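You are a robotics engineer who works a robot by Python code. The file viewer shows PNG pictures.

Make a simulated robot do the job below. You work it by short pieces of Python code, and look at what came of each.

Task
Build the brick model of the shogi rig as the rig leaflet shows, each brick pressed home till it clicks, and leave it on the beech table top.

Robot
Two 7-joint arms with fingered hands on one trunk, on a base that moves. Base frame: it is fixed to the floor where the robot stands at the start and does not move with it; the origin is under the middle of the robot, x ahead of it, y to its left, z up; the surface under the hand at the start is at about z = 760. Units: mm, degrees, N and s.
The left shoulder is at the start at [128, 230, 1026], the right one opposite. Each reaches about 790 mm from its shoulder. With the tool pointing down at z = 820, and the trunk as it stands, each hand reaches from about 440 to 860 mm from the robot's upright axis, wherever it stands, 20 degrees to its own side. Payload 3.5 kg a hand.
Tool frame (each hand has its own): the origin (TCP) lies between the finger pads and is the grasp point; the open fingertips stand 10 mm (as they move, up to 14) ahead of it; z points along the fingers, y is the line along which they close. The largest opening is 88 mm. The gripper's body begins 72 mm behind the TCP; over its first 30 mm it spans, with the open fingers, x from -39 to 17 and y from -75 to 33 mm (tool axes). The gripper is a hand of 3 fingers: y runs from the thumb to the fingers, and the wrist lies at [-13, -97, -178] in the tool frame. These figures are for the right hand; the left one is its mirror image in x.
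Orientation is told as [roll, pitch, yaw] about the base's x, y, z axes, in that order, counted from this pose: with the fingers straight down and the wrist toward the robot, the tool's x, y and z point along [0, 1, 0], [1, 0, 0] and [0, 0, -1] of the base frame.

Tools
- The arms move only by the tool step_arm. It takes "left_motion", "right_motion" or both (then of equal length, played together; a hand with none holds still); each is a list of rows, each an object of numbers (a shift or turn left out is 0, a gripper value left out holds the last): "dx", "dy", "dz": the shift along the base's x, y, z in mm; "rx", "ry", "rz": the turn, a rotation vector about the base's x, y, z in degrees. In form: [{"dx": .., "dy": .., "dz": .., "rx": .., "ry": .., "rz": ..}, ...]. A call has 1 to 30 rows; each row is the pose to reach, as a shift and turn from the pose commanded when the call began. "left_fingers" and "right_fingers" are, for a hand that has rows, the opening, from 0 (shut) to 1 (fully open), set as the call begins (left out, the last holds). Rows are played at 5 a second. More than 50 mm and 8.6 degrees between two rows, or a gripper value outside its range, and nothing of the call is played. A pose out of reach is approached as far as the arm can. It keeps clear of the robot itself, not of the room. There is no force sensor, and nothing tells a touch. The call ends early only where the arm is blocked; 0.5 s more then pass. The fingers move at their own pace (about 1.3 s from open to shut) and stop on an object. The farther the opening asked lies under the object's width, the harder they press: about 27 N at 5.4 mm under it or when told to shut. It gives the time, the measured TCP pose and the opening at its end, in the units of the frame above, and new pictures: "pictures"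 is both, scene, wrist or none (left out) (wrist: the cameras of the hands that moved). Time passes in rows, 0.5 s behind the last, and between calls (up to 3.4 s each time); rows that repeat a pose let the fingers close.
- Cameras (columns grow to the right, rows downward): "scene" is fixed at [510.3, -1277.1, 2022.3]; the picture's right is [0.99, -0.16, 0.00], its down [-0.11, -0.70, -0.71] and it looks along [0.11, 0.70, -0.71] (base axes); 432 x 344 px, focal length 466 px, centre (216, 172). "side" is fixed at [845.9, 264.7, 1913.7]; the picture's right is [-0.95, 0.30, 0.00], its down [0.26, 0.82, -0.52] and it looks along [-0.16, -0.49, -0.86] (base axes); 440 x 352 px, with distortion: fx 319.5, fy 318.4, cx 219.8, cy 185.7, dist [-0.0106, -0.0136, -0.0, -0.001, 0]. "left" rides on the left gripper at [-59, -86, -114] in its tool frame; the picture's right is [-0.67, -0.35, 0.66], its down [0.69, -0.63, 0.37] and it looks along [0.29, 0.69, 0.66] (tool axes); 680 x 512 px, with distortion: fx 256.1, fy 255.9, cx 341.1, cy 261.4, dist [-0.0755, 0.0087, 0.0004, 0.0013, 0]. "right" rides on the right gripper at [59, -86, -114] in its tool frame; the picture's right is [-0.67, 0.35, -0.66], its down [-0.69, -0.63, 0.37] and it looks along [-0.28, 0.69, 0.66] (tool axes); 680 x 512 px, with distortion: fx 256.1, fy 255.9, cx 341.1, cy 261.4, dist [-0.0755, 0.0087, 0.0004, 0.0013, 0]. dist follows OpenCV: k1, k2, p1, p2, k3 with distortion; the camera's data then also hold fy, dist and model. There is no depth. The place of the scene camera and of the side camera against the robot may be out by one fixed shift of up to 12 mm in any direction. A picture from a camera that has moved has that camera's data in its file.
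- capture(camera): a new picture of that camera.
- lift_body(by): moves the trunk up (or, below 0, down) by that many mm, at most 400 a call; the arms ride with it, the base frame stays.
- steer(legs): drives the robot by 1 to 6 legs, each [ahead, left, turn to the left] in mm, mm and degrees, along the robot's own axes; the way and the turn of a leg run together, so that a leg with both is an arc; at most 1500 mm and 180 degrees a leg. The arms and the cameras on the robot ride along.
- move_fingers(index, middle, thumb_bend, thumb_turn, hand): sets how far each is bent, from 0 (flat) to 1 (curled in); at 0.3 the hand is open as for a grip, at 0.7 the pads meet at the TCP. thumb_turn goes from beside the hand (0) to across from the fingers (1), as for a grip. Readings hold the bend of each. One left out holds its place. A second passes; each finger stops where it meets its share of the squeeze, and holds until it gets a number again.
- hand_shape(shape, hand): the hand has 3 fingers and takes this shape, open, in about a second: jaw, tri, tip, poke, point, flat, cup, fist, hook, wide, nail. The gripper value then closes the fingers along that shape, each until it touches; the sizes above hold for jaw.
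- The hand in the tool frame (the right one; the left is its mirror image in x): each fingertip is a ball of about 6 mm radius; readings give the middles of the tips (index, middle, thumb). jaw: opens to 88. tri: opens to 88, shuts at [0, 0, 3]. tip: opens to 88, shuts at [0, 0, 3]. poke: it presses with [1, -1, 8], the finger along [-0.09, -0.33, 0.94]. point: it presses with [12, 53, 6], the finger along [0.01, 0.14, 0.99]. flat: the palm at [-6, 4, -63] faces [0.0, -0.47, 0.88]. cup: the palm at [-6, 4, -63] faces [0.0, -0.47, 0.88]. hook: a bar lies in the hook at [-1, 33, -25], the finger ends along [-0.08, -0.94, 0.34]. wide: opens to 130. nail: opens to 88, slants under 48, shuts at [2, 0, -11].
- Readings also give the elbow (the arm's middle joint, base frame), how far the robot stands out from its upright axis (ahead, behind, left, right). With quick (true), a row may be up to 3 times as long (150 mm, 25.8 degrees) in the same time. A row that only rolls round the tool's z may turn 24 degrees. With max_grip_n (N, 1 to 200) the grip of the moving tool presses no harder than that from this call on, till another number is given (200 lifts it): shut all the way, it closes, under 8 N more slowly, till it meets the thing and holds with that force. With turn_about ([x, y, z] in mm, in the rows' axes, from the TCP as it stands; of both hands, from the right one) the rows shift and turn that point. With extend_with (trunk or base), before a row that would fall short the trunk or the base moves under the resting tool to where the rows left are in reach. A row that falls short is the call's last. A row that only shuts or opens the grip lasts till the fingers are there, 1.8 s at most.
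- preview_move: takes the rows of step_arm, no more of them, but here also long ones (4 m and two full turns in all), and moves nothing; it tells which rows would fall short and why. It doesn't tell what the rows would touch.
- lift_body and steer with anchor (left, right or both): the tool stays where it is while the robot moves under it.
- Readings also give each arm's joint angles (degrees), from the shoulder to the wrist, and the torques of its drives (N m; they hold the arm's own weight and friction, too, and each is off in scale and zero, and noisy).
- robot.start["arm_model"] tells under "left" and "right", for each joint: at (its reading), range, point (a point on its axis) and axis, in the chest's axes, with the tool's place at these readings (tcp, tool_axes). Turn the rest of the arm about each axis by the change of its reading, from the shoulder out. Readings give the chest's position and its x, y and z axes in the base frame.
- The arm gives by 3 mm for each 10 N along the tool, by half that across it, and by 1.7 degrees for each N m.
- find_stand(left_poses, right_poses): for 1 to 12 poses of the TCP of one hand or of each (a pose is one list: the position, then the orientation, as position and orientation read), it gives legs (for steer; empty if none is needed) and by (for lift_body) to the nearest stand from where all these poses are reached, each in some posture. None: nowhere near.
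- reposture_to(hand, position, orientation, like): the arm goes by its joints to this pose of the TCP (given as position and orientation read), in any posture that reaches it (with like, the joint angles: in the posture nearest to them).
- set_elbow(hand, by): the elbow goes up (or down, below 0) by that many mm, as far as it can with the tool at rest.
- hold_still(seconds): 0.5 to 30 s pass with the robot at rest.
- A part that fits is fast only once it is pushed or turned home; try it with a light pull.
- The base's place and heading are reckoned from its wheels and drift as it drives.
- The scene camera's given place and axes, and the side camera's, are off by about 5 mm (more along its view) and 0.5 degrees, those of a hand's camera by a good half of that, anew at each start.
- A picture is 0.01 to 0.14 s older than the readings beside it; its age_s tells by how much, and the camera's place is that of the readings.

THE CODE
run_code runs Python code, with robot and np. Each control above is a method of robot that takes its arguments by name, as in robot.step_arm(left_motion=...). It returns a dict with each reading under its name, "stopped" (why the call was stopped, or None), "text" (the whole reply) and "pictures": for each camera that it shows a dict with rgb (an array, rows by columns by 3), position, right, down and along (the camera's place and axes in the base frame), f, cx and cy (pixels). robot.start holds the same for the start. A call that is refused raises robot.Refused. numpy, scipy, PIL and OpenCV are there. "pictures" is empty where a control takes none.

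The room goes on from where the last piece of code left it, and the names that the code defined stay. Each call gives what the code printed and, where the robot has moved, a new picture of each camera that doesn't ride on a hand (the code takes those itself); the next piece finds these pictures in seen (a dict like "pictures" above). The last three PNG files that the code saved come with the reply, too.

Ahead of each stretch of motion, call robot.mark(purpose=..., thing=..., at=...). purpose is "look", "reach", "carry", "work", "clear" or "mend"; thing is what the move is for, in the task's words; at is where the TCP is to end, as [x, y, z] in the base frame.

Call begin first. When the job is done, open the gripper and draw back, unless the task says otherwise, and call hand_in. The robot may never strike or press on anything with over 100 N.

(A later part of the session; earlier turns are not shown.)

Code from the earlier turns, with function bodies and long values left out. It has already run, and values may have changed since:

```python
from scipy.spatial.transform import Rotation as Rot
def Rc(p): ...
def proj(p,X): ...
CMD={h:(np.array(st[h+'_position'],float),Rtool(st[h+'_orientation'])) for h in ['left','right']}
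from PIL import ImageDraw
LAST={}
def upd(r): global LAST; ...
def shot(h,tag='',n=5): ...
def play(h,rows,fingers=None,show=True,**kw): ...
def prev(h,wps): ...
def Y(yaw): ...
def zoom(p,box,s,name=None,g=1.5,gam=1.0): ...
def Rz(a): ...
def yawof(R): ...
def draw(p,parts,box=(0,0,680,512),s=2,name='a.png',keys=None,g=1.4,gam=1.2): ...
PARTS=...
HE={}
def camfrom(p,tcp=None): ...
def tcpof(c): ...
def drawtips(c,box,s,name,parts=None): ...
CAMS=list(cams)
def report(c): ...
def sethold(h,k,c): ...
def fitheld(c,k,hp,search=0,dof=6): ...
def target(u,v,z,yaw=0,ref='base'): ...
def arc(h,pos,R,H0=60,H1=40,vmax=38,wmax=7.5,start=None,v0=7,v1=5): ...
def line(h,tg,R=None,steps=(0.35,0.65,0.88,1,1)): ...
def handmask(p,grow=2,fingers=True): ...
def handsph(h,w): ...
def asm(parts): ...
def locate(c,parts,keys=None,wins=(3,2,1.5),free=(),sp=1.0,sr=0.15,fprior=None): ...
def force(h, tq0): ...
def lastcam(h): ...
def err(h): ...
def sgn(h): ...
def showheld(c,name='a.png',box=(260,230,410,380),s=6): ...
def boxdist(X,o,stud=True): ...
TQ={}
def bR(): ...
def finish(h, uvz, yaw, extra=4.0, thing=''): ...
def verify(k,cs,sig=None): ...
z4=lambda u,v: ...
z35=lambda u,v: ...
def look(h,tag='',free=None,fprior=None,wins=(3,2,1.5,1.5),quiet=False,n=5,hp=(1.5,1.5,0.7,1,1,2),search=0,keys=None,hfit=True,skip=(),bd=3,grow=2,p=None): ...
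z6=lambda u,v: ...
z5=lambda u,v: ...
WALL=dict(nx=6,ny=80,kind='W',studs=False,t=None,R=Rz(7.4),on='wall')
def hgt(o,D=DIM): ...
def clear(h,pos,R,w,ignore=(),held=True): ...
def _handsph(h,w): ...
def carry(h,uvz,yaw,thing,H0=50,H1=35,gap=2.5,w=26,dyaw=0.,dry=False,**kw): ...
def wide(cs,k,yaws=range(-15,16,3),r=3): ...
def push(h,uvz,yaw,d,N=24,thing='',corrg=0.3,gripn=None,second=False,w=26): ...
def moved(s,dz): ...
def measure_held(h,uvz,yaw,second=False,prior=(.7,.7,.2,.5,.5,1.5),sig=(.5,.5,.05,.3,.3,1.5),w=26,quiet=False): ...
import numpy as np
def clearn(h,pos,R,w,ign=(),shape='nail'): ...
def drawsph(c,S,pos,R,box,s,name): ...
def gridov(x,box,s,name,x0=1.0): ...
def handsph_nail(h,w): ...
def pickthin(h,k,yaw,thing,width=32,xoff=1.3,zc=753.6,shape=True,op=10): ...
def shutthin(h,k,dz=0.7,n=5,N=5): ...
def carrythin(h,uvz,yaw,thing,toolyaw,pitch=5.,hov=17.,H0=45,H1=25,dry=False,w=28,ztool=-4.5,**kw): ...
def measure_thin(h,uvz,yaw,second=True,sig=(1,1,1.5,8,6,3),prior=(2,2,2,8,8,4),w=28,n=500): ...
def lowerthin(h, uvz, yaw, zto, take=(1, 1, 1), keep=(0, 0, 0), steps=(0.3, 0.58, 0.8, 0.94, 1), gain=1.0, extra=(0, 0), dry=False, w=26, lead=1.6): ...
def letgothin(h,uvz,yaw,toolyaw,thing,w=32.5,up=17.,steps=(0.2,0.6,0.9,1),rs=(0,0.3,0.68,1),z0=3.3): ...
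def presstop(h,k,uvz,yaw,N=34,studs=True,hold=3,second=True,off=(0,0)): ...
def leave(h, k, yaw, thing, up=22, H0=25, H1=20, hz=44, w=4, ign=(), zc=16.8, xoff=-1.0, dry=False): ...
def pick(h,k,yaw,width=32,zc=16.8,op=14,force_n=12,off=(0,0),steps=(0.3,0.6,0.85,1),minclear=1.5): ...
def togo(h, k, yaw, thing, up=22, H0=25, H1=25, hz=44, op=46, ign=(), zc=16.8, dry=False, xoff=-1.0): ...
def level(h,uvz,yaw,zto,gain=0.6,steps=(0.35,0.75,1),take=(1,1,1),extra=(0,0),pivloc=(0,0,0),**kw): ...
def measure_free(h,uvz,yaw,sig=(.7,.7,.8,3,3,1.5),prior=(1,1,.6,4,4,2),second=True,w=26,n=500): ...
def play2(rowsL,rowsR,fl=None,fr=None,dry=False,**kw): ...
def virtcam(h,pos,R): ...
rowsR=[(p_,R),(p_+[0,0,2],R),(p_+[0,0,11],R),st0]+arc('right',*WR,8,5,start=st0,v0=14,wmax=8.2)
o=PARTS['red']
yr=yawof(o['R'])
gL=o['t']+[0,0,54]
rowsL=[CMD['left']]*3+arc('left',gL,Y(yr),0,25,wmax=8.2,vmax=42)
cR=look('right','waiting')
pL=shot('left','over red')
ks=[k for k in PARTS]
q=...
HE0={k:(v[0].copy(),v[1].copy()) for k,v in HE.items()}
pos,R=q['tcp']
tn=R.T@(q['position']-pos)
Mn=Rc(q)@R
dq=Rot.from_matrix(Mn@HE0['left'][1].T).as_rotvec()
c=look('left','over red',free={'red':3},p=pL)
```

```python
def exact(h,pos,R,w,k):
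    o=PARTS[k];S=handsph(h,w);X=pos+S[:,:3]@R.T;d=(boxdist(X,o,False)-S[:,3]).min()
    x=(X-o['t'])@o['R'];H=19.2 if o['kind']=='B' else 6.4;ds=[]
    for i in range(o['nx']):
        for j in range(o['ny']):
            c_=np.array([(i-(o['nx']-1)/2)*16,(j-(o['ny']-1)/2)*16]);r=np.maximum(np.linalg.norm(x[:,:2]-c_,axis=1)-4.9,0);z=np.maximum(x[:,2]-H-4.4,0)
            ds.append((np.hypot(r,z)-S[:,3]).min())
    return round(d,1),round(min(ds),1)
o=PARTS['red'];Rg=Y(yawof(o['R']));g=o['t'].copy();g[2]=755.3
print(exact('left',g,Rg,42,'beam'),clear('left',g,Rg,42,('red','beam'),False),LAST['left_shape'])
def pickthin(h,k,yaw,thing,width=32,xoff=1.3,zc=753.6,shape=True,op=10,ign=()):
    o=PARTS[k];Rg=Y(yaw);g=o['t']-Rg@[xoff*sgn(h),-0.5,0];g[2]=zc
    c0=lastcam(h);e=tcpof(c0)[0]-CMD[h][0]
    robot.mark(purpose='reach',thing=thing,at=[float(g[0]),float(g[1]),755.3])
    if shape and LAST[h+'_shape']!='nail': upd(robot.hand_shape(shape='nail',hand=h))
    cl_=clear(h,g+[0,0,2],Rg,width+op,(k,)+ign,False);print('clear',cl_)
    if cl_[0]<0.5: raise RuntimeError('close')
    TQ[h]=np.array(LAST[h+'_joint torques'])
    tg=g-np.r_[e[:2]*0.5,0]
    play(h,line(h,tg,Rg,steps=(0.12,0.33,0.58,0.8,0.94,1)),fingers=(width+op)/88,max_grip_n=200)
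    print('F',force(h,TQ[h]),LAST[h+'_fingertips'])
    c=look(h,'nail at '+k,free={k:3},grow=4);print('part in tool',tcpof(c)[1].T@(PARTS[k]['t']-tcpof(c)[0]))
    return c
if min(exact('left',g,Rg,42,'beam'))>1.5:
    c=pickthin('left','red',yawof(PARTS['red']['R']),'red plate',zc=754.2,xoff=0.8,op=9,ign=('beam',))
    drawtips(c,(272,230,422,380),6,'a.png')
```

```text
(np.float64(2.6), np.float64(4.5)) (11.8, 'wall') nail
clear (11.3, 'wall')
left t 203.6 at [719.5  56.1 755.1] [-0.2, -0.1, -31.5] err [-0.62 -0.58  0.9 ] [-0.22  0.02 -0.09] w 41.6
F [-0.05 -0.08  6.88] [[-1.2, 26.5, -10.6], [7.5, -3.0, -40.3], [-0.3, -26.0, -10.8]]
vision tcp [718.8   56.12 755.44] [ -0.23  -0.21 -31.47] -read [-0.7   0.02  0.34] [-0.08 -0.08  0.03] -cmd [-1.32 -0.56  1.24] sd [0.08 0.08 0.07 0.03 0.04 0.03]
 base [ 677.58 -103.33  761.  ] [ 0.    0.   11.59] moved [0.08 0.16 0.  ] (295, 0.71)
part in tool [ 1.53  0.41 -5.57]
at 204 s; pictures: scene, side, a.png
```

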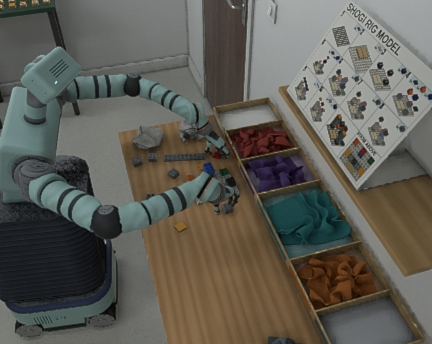

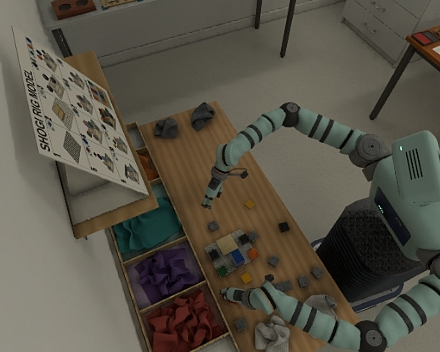

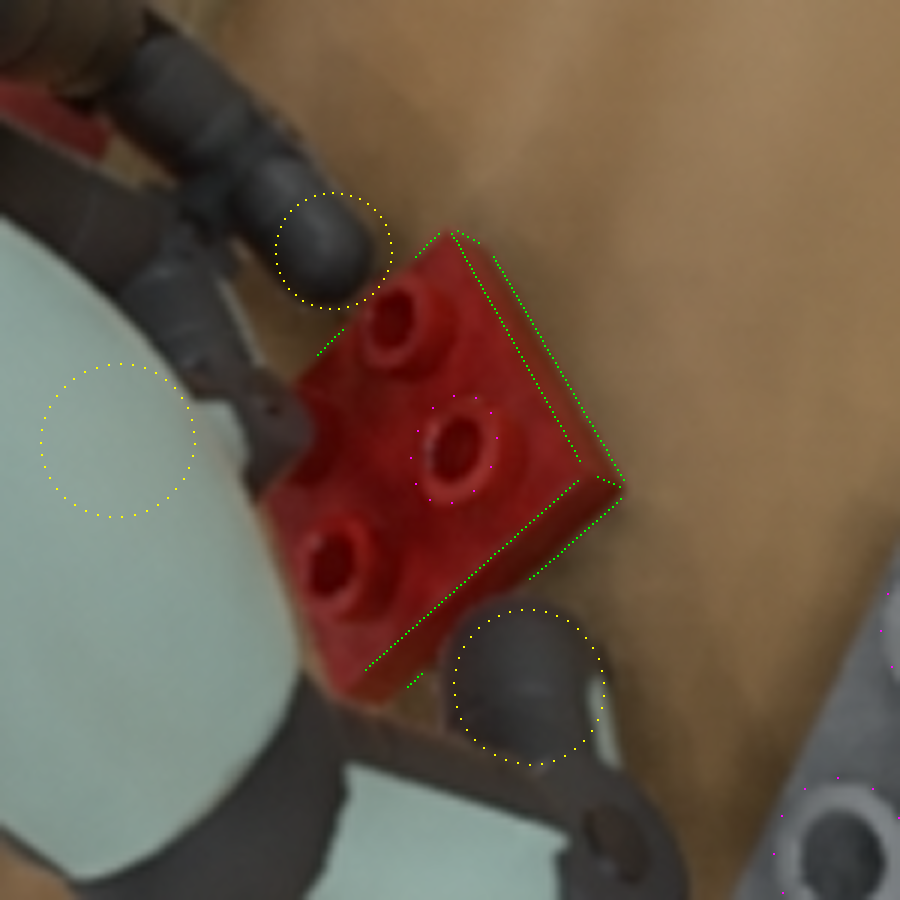

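```python
def shutthin(h,k,dz=0.7,n=5,N=5,sh=(0,0)):
    p_,R=CMD[h]
    play(h,[(p_-[0,0,dz]+R@[sh[0],sh[1],0],R)]*n,fingers=0,max_grip_n=N)
    print('F',force(h,TQ[h]),LAST[h+'_fingertips'])
    c=look(h,k+' closed',skip=(k,),grow=4)
    PARTS[k]['on']='hand';fitheld(c,k,(3,3,2,4,4,4),3,6);sethold(h,k,c)
    return c
c=shutthin('left','red',dz=0.0,sh=(1.4,0.3))
showheld(c)
```

```text
left t 205.1 at [723.1  56.9 755. ] [-0.2, -0.2, -31.5] err [ 1.99 -0.82  0.8 ] [-0.27 -0.07 -0.09] w 27.9
F [ 2.27 -1.28  4.04] [[-0.9, 19.3, -11.5], [7.1, -3.1, -44.0], [-2.0, -22.8, -12.5]]
vision tcp [721.89  57.91 754.92] [ -0.3   -0.35 -31.49] -read [-1.21  1.01 -0.08] [-0.16 -0.08  0.01] -cmd [0.79 0.2  0.72] sd [0.27 0.11 0.09 0.04 0.04 0.07]
 base [ 679.26 -102.84  761.  ] [ 0.    0.   11.65] moved [1.68 0.49 0.  ] (293, 0.72)
 held fit {'red': (62, 0.22)} {'red': array([1.16, 0.24, 1.27, 1.29, 1.04, 0.67])}
in hand red [ 0.16 -0.99 -5.04] rot [ 0.56 -0.1   0.27]
at 205 s; pictures: scene, side, a.png
```

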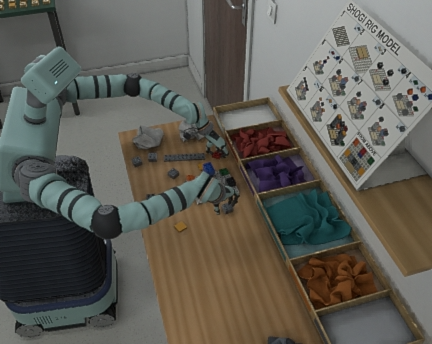

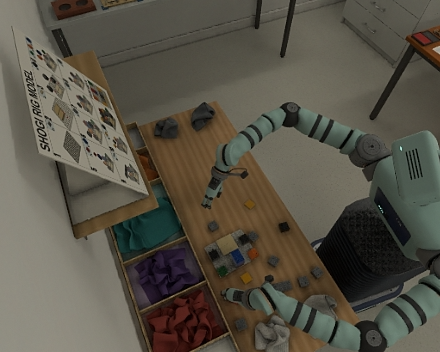

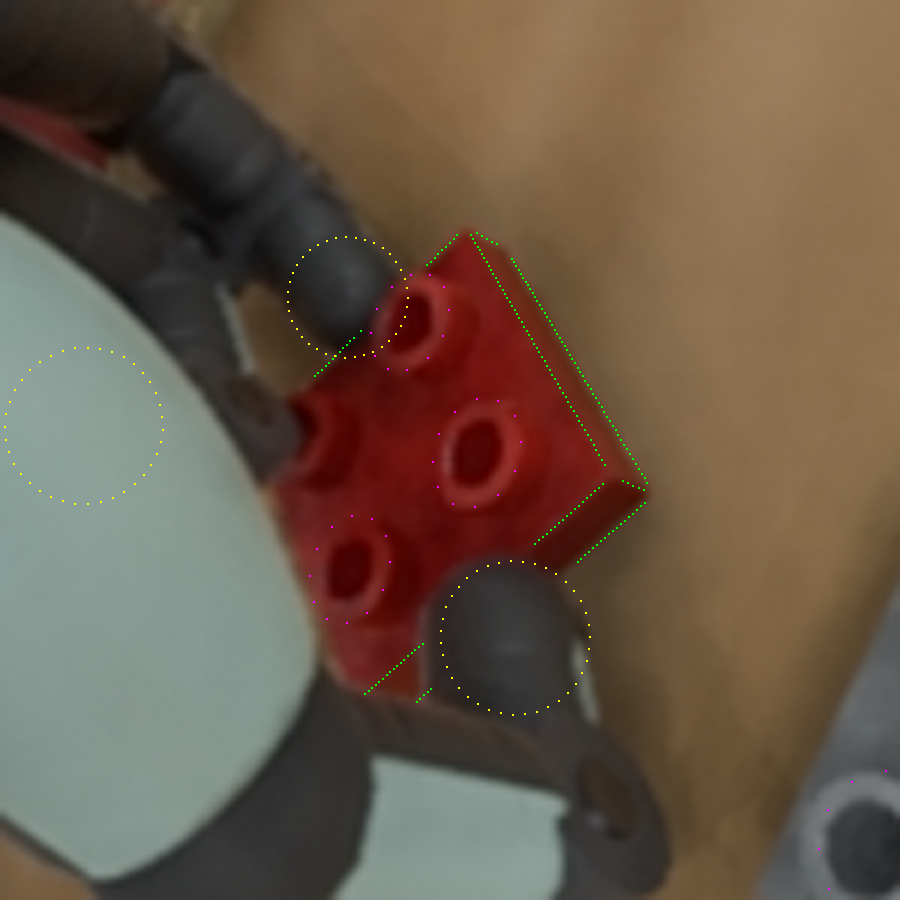

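```python
def setbase(x,y,yaw):
    A=asm(PARTS);b=PARTS['base'];t0,R0_=b['t'].copy(),b['R'].copy();t1=np.array([x,y,761.]);R1=Rz(yaw)
    for k in set(A)|{'base'}:
        o=PARTS[k];o['t']=t1+R1@R0_.T@(o['t']-t0);o['R']=R1@R0_.T@o['R']
setbase(677.45,-103.2,11.63)
U=(0,48,64.0)
c,d,rv=carrythin('left',U,0,'red plate',11.6-0.3,pitch=0,hov=11,H0=75,H1=14)
showheld(c)
draw(c,PARTS,(200,160,500,460),3,'b.png')
q=c['second'];uv=proj(q,target(*U)[0][None])[0];draw(q,PARTS,(int(uv[0]-40),max(0,int(uv[1]-50)),int(uv[0]+40),int(uv[1]+30)),10,'c.png')
```

```text
clear [(12.7, 'beam'), (20.3, 'wall'), (29.8, 'wall'), (47.0, 'wall'), (42.4, 'blue3'), (23.8, 'blue3'), (17.7, 'blue3'), (18.9, 'blue3'), (17.2, 'blue3'), (13.3, 'blue3'), (11.3, 'blue3')] every row is in reach 12
left t 208.6 at [668.4 -55.4 837.3] [0.3, 0.0, 11.3] err [-0.38  0.74  1.4 ] [0.29 0.06 0.  ] w 24.3
[[-0.9, 18.2, -9.5], [6.5, -1.7, -47.3], [-1.5, -21.2, -11.1]]
vision tcp [667.7  -54.66 837.5 ] [ 0.34  0.01 11.24] -read [-0.7   0.74  0.2 ] [ 0.03  0.02 -0.06] -cmd [-1.08  1.48  1.6 ] sd [0.16 0.11 0.08 0.03 0.05 0.02]
 base [ 677.36 -103.27  761.  ] [ 0.    0.   11.63] moved [-0.09 -0.07  0.  ] (249, 0.23)
 multi red [(55, 0.26), (65, 0.38)] sd [0.19 0.19 0.22 0.75 0.63 0.58]
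in hand red [ 2.39 -1.52 -0.55] rot [23.71 -1.14  0.29]
REL bottom [-1.16  3.95 13.07] top [-1.28  1.34 12.51] rot(base axes) [24.05 -1.14  0.12]
at 209 s; pictures: scene, side, a.png, b.png, c.png
```

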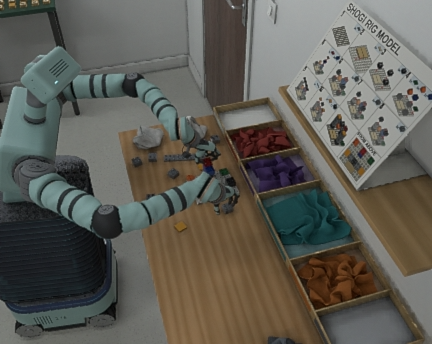

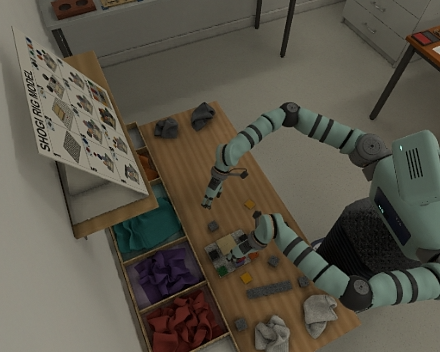

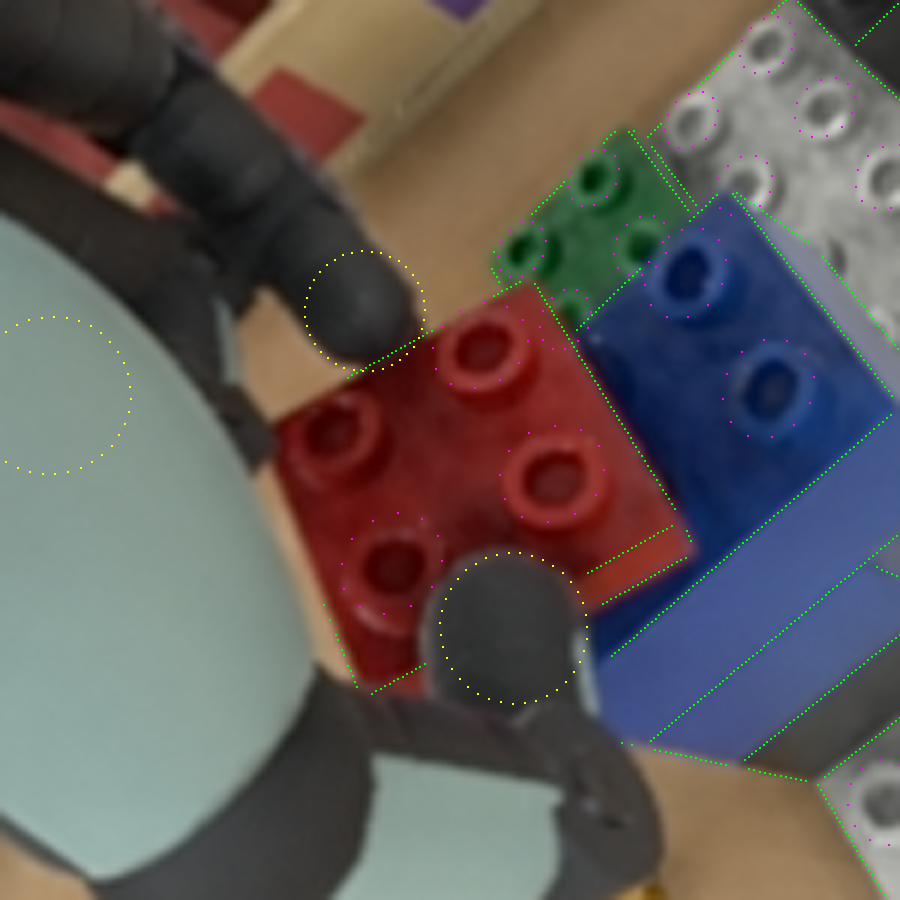

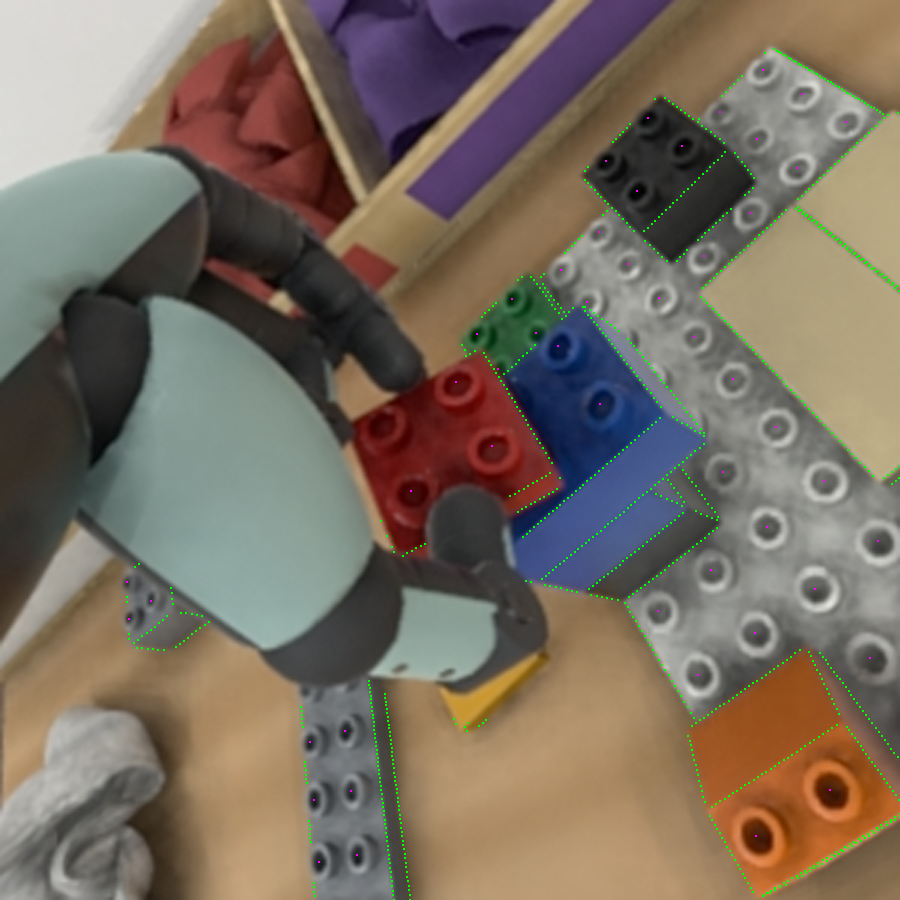

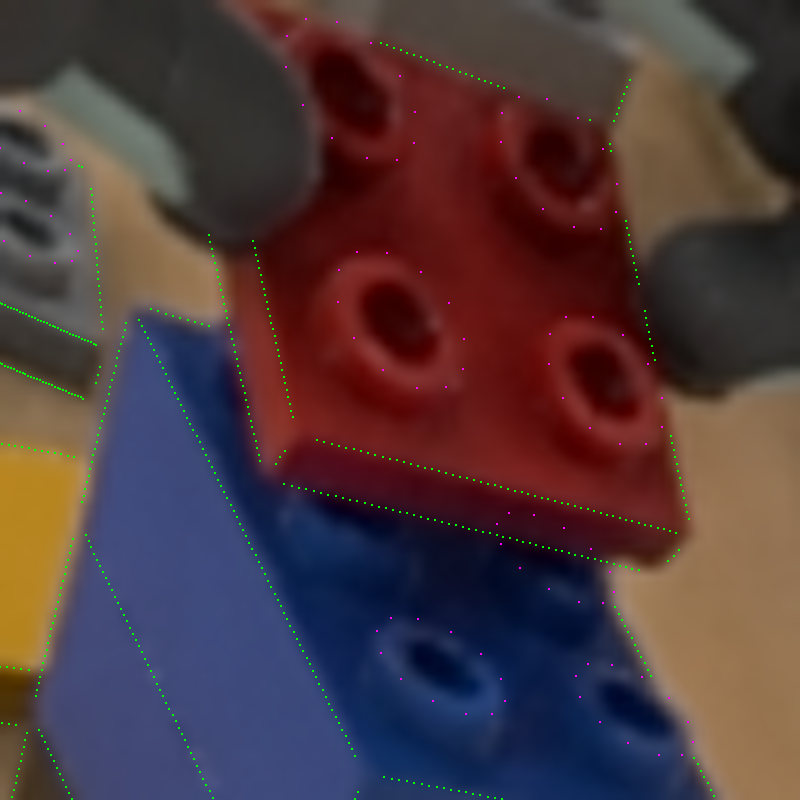

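```python
lowerthin('left',U,0,5.8,keep=(2.5,0,0),lead=1.2,steps=(0.28,0.56,0.8,0.94,1),gain=0.8)
c,d,rv=measure_thin('left',U,0,w=26,sig=(.7,.7,1,3,3,2))
showheld(c)
q=c['second'];uv=proj(q,target(*U)[0][None])[0];draw(q,PARTS,(int(uv[0]-40),max(0,int(uv[1]-50)),int(uv[0]+40),int(uv[1]+30)),10,'c.png')
```

```text
turn [-21.33  -3.23  -0.12] shift [ 1.22 -0.85 -6.71] [(9.8, 'blue3'), (7.8, 'blue3'), (6.1, 'blue3'), (5.1, 'blue3'), (4.7, 'blue3')] every row is in reach
left t 210.1 at [672.4 -58.5 831.7] [-21.4, 1.0, 11.2] err [2.05 0.84 2.17] [0.15 0.06 0.21] w 12.7
F [ 2.68 -1.44  0.08] [[-3.4, 9.5, -10.9], [7.2, -2.6, -39.9], [-2.3, -14.5, -11.0]]
vision tcp [670.37 -58.94 832.25] [-21.36   0.96  11.19] -read [-2.03 -0.44  0.55] [ 0.04 -0.04 -0.01] -cmd [0.02 0.41 2.71] sd [0.19 0.17 0.08 0.04 0.05 0.02]
 base [ 677.22 -103.11  761.  ] [ 0.    0.   11.61] moved [-0.14  0.15  0.  ] (166, 0.27)
 multi red [(38, 0.23), (56, 0.4)] sd [0.23 0.14 0.26 0.98 0.77 0.59]
in hand red [ 4.23 -2.05  1.56] rot [27.68  0.55  0.54]
REL bottom [0.12 0.03 4.28] top [ 0.3  -0.67  4.24] rot(base axes) [ 6.33  1.65 -0.21]
at 210 s; pictures: scene, side, a.png, c.png
```

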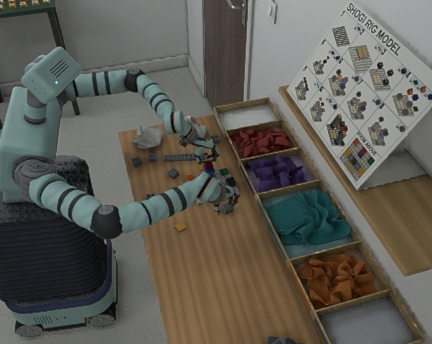

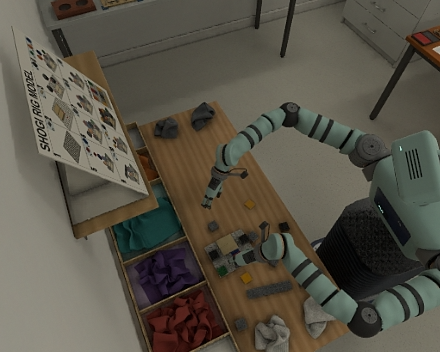

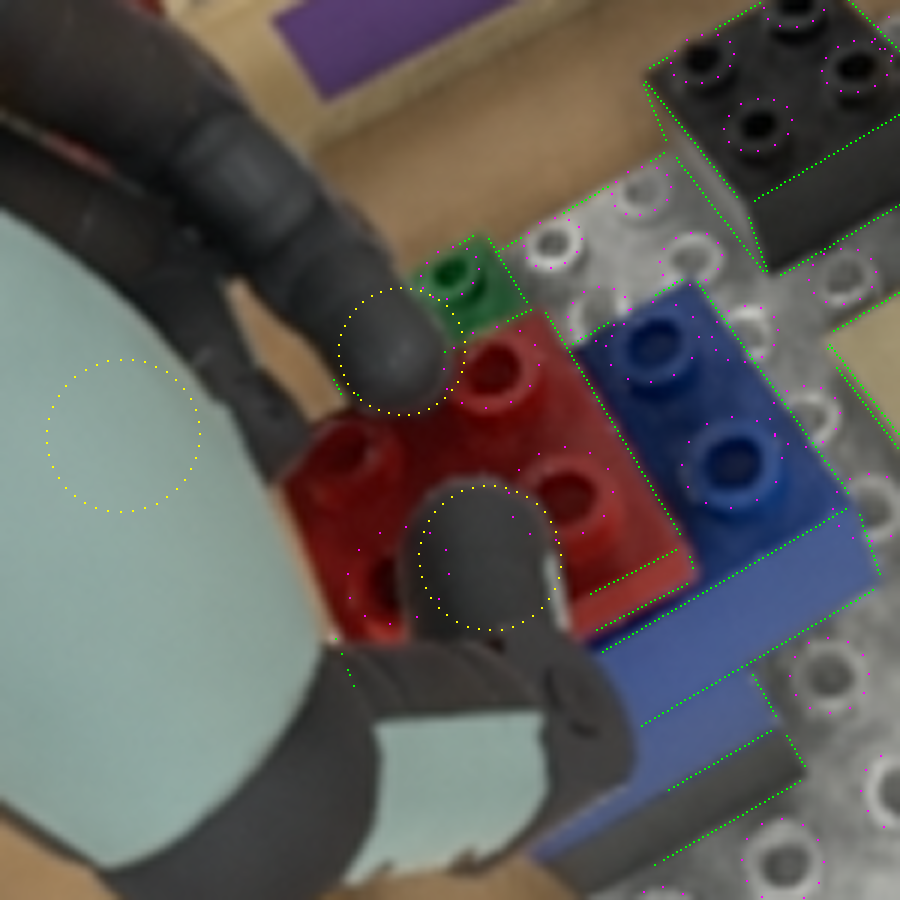

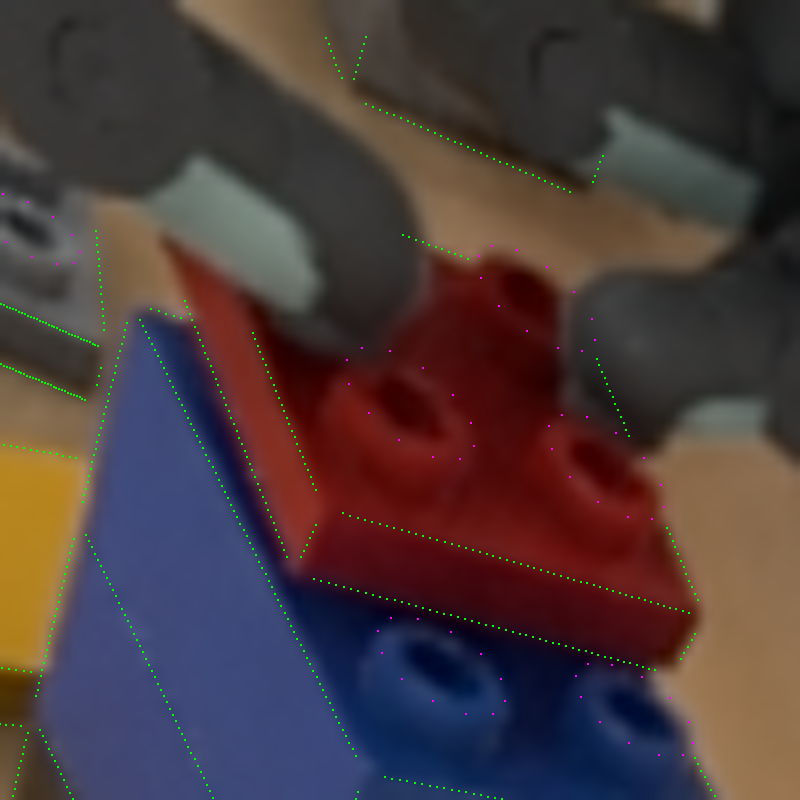

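```python
c,d,rv=letgothin('left',U,0,11.6,'red plate',w=19,up=18.5,steps=(0.35,0.75,0.95,1),rs=(0.1,0.4,0.74,1),z0=3.6)
showheld(c)
q=c['second'];uv=proj(q,target(*U)[0][None])[0];draw(q,PARTS,(int(uv[0]-40),max(0,int(uv[1]-50)),int(uv[0]+40),int(uv[1]+30)),10,'c.png')
```

```text
[(8.2, 'blue3'), (12.5, 'blue3'), (14.6, 'blue3'), (15.1, 'blue3')] [667.48 -54.27 839.5 ]
left t 211.4 at [667.  -53.6 840.6] [0.3, 0.0, 11.7] err [-0.48  0.67  1.1 ] [0.29 0.06 0.1 ] w 20.5
vision tcp [667.03 -53.55 841.62] [ 0.34 -0.03 11.53] -read [0.03 0.05 1.02] [ 0.04 -0.02 -0.17] -cmd [-0.45  0.73  2.12] sd [0.17 0.12 0.09 0.03 0.05 0.02]
 base [ 677.35 -103.26  761.  ] [ 0.    0.   11.64] moved [ 0.13 -0.14  0.  ] (250, 0.26)
 multi red [(77, 0.27), (72, 0.66)] sd [0.17 0.23 0.23 0.54 0.53 0.47]
rel [-0.1  -0.02  3.8 ] [ 2.8   1.67 -0.11]
at 211 s; pictures: scene, side, a.png, c.png
```

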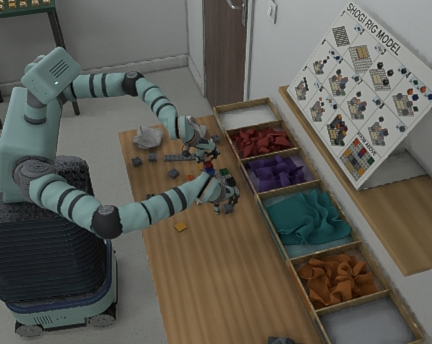

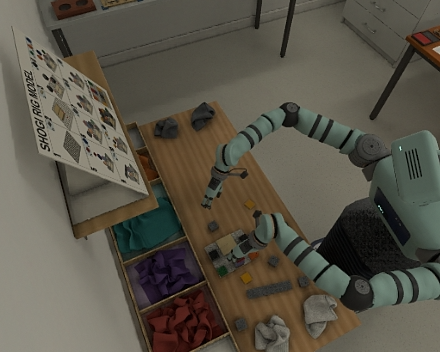

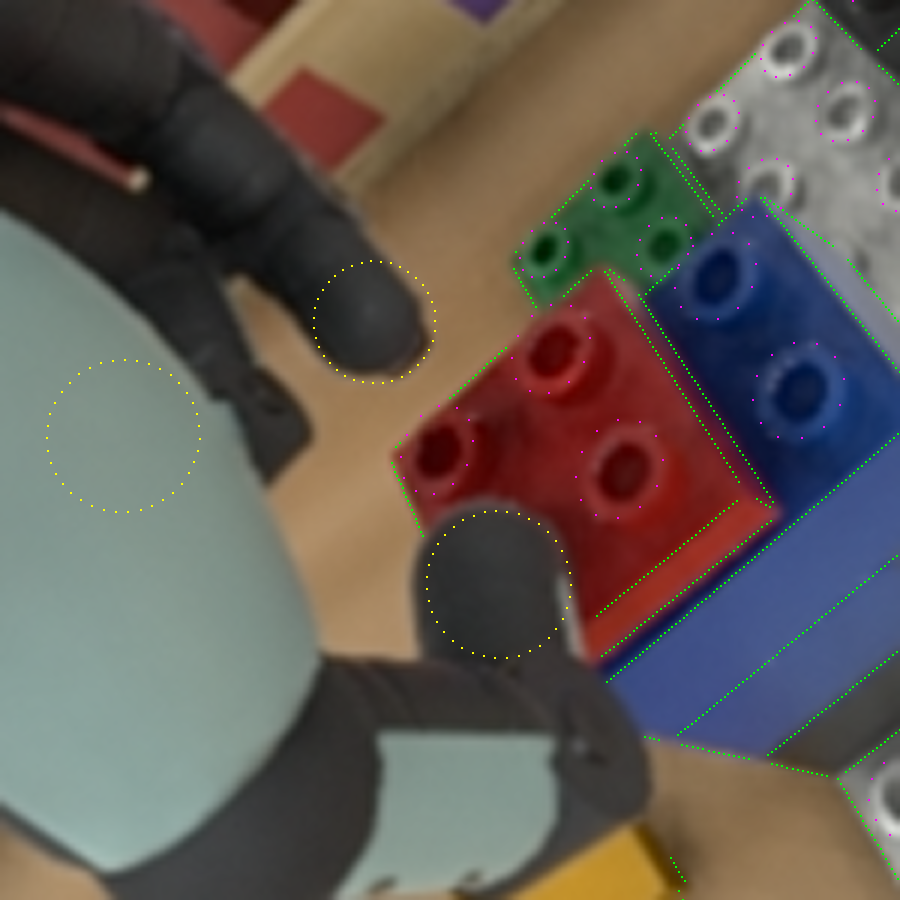

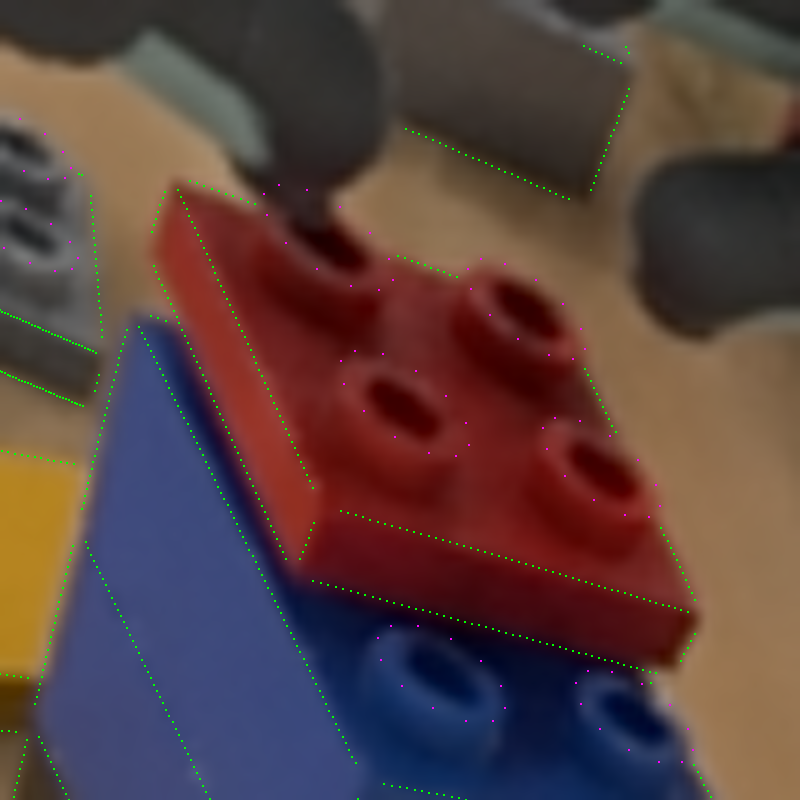

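```python
c,d,rv=presstop('left','red',U,0,N=33,hold=3,off=(0,-0.3))
showheld(c)
q=c['second'];uv=proj(q,target(*U)[0][None])[0];draw(q,PARTS,(int(uv[0]-40),max(0,int(uv[1]-50)),int(uv[0]+40),int(uv[1]+30)),10,'c.png')
```

```text
w 0.0 [[-3.8, 2.2, -10.9], [7.4, -2.7, -42.9], [-2.4, -6.1, -11.7]] home tcp 828.6
left t 214.5 at [667.1 -54.6 827.6] [0.0, -0.3, 11.6] err [-0.78  0.48 10.89] [ 0.06 -0.29  0.  ] w 0.0
F [ 4.53 -1.76 22.24] [[-3.8, 2.2, -10.9], [7.0, -2.2, -48.6], [-2.6, -4.8, -11.9]]
vision tcp [667.63 -54.42 828.58] [ 0.11 -0.29 11.61] -read [0.53 0.18 0.98] [0.1  0.03 0.01] -cmd [-0.25  0.66 11.87] sd [0.15 0.1  0.08 0.03 0.05 0.02]
 base [ 677.34 -103.3   761.  ] [ 0.    0.   11.65] moved [-0.01 -0.04  0.  ] (248, 0.24)
 multi red [(61, 0.35), (37, 0.2)] sd [0.24 0.19 0.32 0.79 0.69 0.49]
rel [0.18 0.18 0.23] [ 0.81 -1.11 -0.17]
at 215 s; pictures: scene, side, a.png, c.png
```

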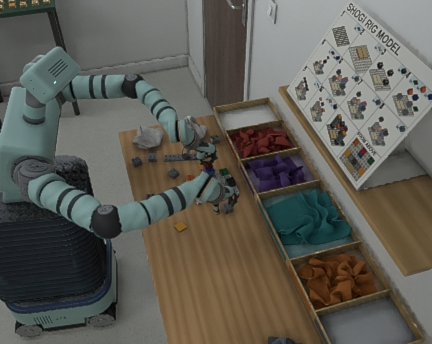

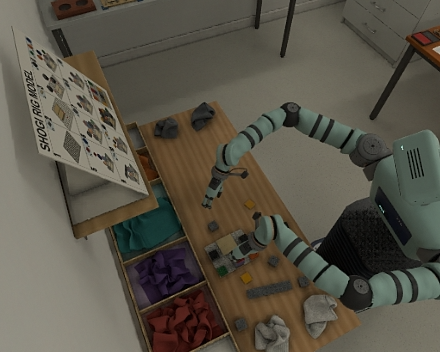

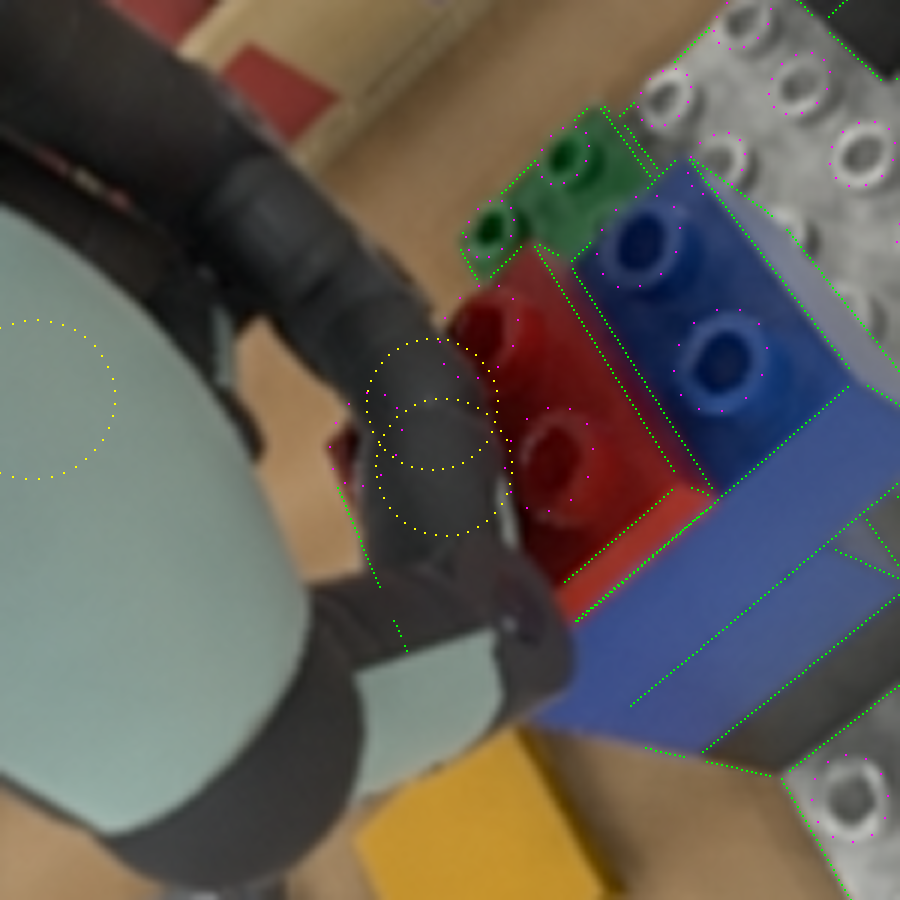

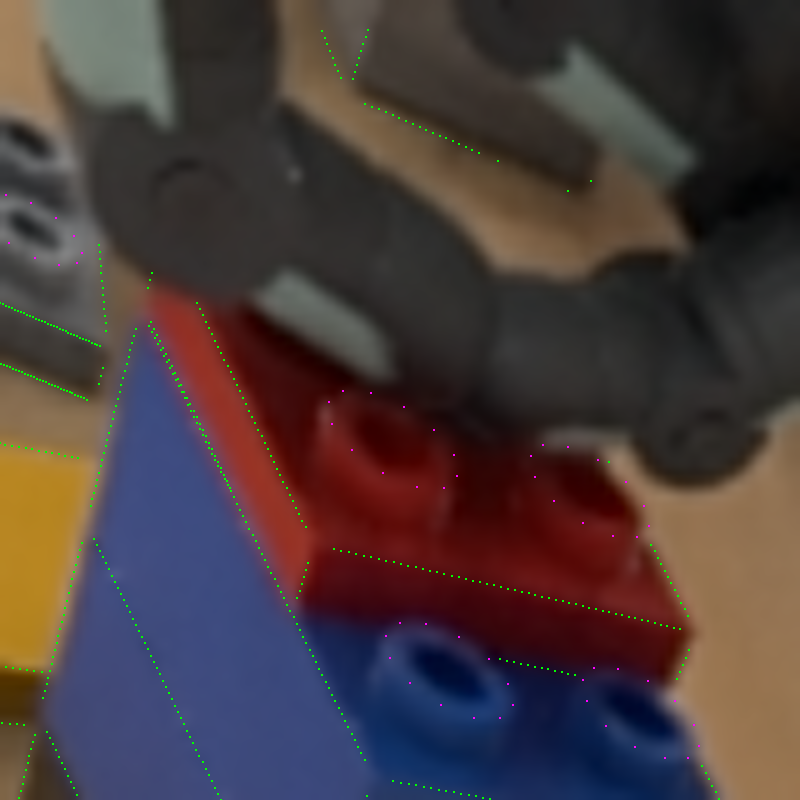

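```python
print(WALL)
o=PARTS['g1'];print(o['t'],yawof(o['R']))
cq=[x for x in CAMS if x['hand']=='left' and x['tag']=='over red'][-1]
im=zoom(cq,(230,150,430,500),3,None,1.5);dr=ImageDraw.Draw(im)
L=WALL;H=19.2
# wall face line as modelled
n_=L['R'][:,0];t_=L['R'][:,1]
X0=np.array([[x_,y_,761.] for y_ in range(-60,260,8) for x_ in np.arange(740,820,0.25)]);dd=boxdist(X0+[0,0,5],WALL).reshape(-1,320)
face=np.array([[740+0.25*np.argmax(r_<=0.01),y_,761.] for r_,y_ in zip(dd,range(-60,260,8))]);print(face[::8])
for z in (761,800):
    uv=(proj(cq,np.c_[face[:,:2],np.full(len(face),z)])-[230,150]+0.5)*3-0.5
    for u,v in uv: dr.rectangle([u-1,v-1,u+1,v+1],fill=(0,255,255))
im.save('a.png')
for ya in (5.4,-84.6):
    Rg=Y(ya);g=o['t']-Rg@[1,0,0]+[0,0,16.3]
    print(ya,[clearn('left',g+[0,0,dz],Rg,w,('g1',),'jaw') for w,dz in((44,0),(40,0),(26,0),(44,15),(44,30),(88,46))])
    print(prev('left',[(CMD['left'][0]+[0,0,40],CMD['left'][1]),(g+[0,0,80],Rg),(g,Rg)]))
```

```text
{'nx': 6, 'ny': 80, 'kind': 'W', 'studs': False, 't': array([837.5 , -28.82, 761.  ]), 'R': array([[ 0.99, -0.13,  0.  ],
       [ 0.13,  0.99,  0.  ],
       [ 0.  ,  0.  ,  1.  ]]), 'on': 'wall'}
[724.57 144.77 761.  ] 5.15345627141876
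[[793.25 -60.   761.  ]
 [785.     4.   761.  ]
 [776.75  68.   761.  ]
 [768.25 132.   761.  ]
 [760.   196.   761.  ]]
5.4 [(-4.3, 'wall'), (-3.4, 'wall'), (-2.3, 'wall'), (0.4, 'wall'), (7.9, 'wall'), (14.0, 'wall')]
every row is in reach
-84.6 [(25.2, 'wall'), (25.2, 'wall'), (24.9, 'wall'), (27.5, 'wall'), (29.3, 'wall'), (34.9, 'wall')]
left hand would fall short: row 2, 3 (row 2: the arm is stretched; short by 5.0 mm and 2.0 degrees; the last pose is in reach with the trunk moved by -100.0 mm; with extend_with the robot looks for a place from which the rows are in reach)
at 215 s; pictures: scene, side, a.png
```

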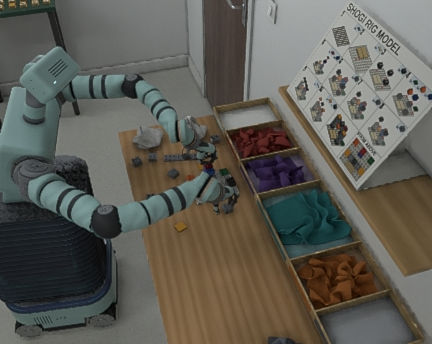

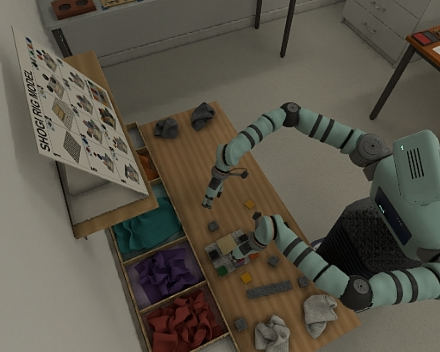

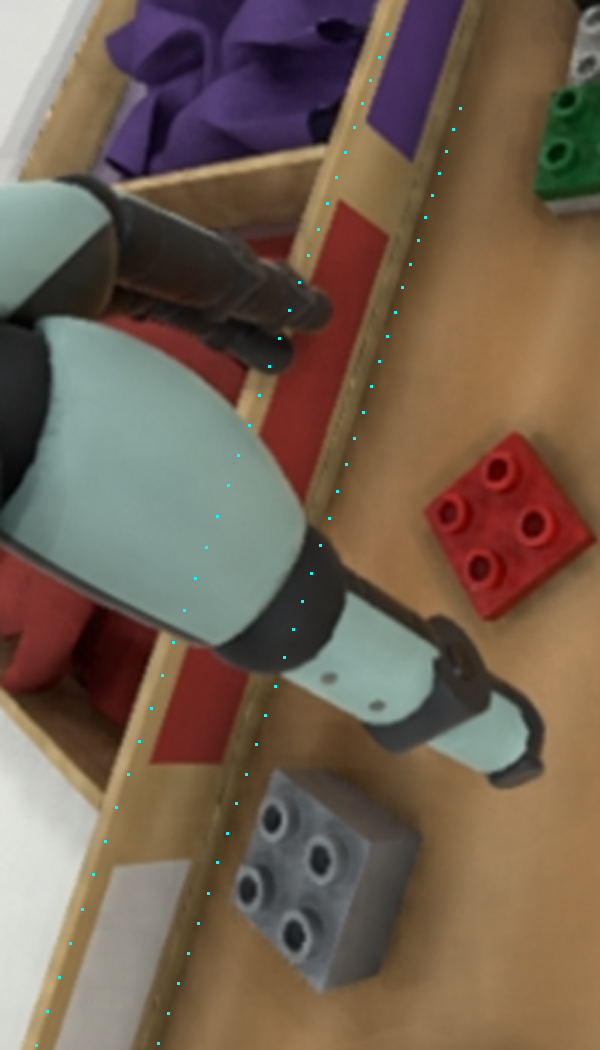

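```python
def marks(cq,pts,box,s,name,g=1.3):
    im=zoom(cq,box,s,None,g);dr=ImageDraw.Draw(im)
    for X in pts:
        u,v=(proj(cq,np.array([X],float))[0]-box[:2]+0.5)*s-0.5;dr.ellipse([u-2,v-2,u+2,v+2],fill=(0,255,255));dr.text((u+3,v),f'{X[0]},{X[1]}',fill=(255,255,0))
    im.save(name)
pts=[(x_,y_,761) for x_ in (660,680,700,720,740) for y_ in (140,160,180,200,220)]
cq=lastcam('left');uv=proj(cq,np.array([[700,180,761.]]))[0];print(uv)
marks(cq,pts,(int(uv[0]-70),int(uv[1]-70),int(uv[0]+70),int(uv[1]+70)),6,'a.png')
cq=[x for x in CAMS if x['hand']=='left' and x['tag']=='start'][0];uv=proj(cq,np.array([[700,180,761.]]))[0];print(uv)
marks(cq,pts,(int(uv[0]-45),int(uv[1]-45),int(uv[0]+45),int(uv[1]+45)),10,'b.png')
cq=[x for x in CAMS if x['hand']=='right' and x['tag']=='blue2 hover'][0];uv=proj(cq,np.array([[700,180,761.]]))[0];print(uv)
marks(cq,pts,(int(uv[0]-80),max(0,int(uv[1]-80)),int(uv[0]+80),int(uv[1]+80)),6,'c.png')
```

```text
[240.88 386.62]
[337.15 292.79]
Traceback (most recent call last):
  File "code144", line 11, in <module>
    cq=[x for x in CAMS if x['hand']=='right' and x['tag']=='blue2 hover'][0];uv=proj(cq,np.array([[700,180,761.]]))[0];print(uv)
                                                  ~^^^^^^^
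KeyError: 'tag'
at 215 s; pictures: a.png, b.png
```

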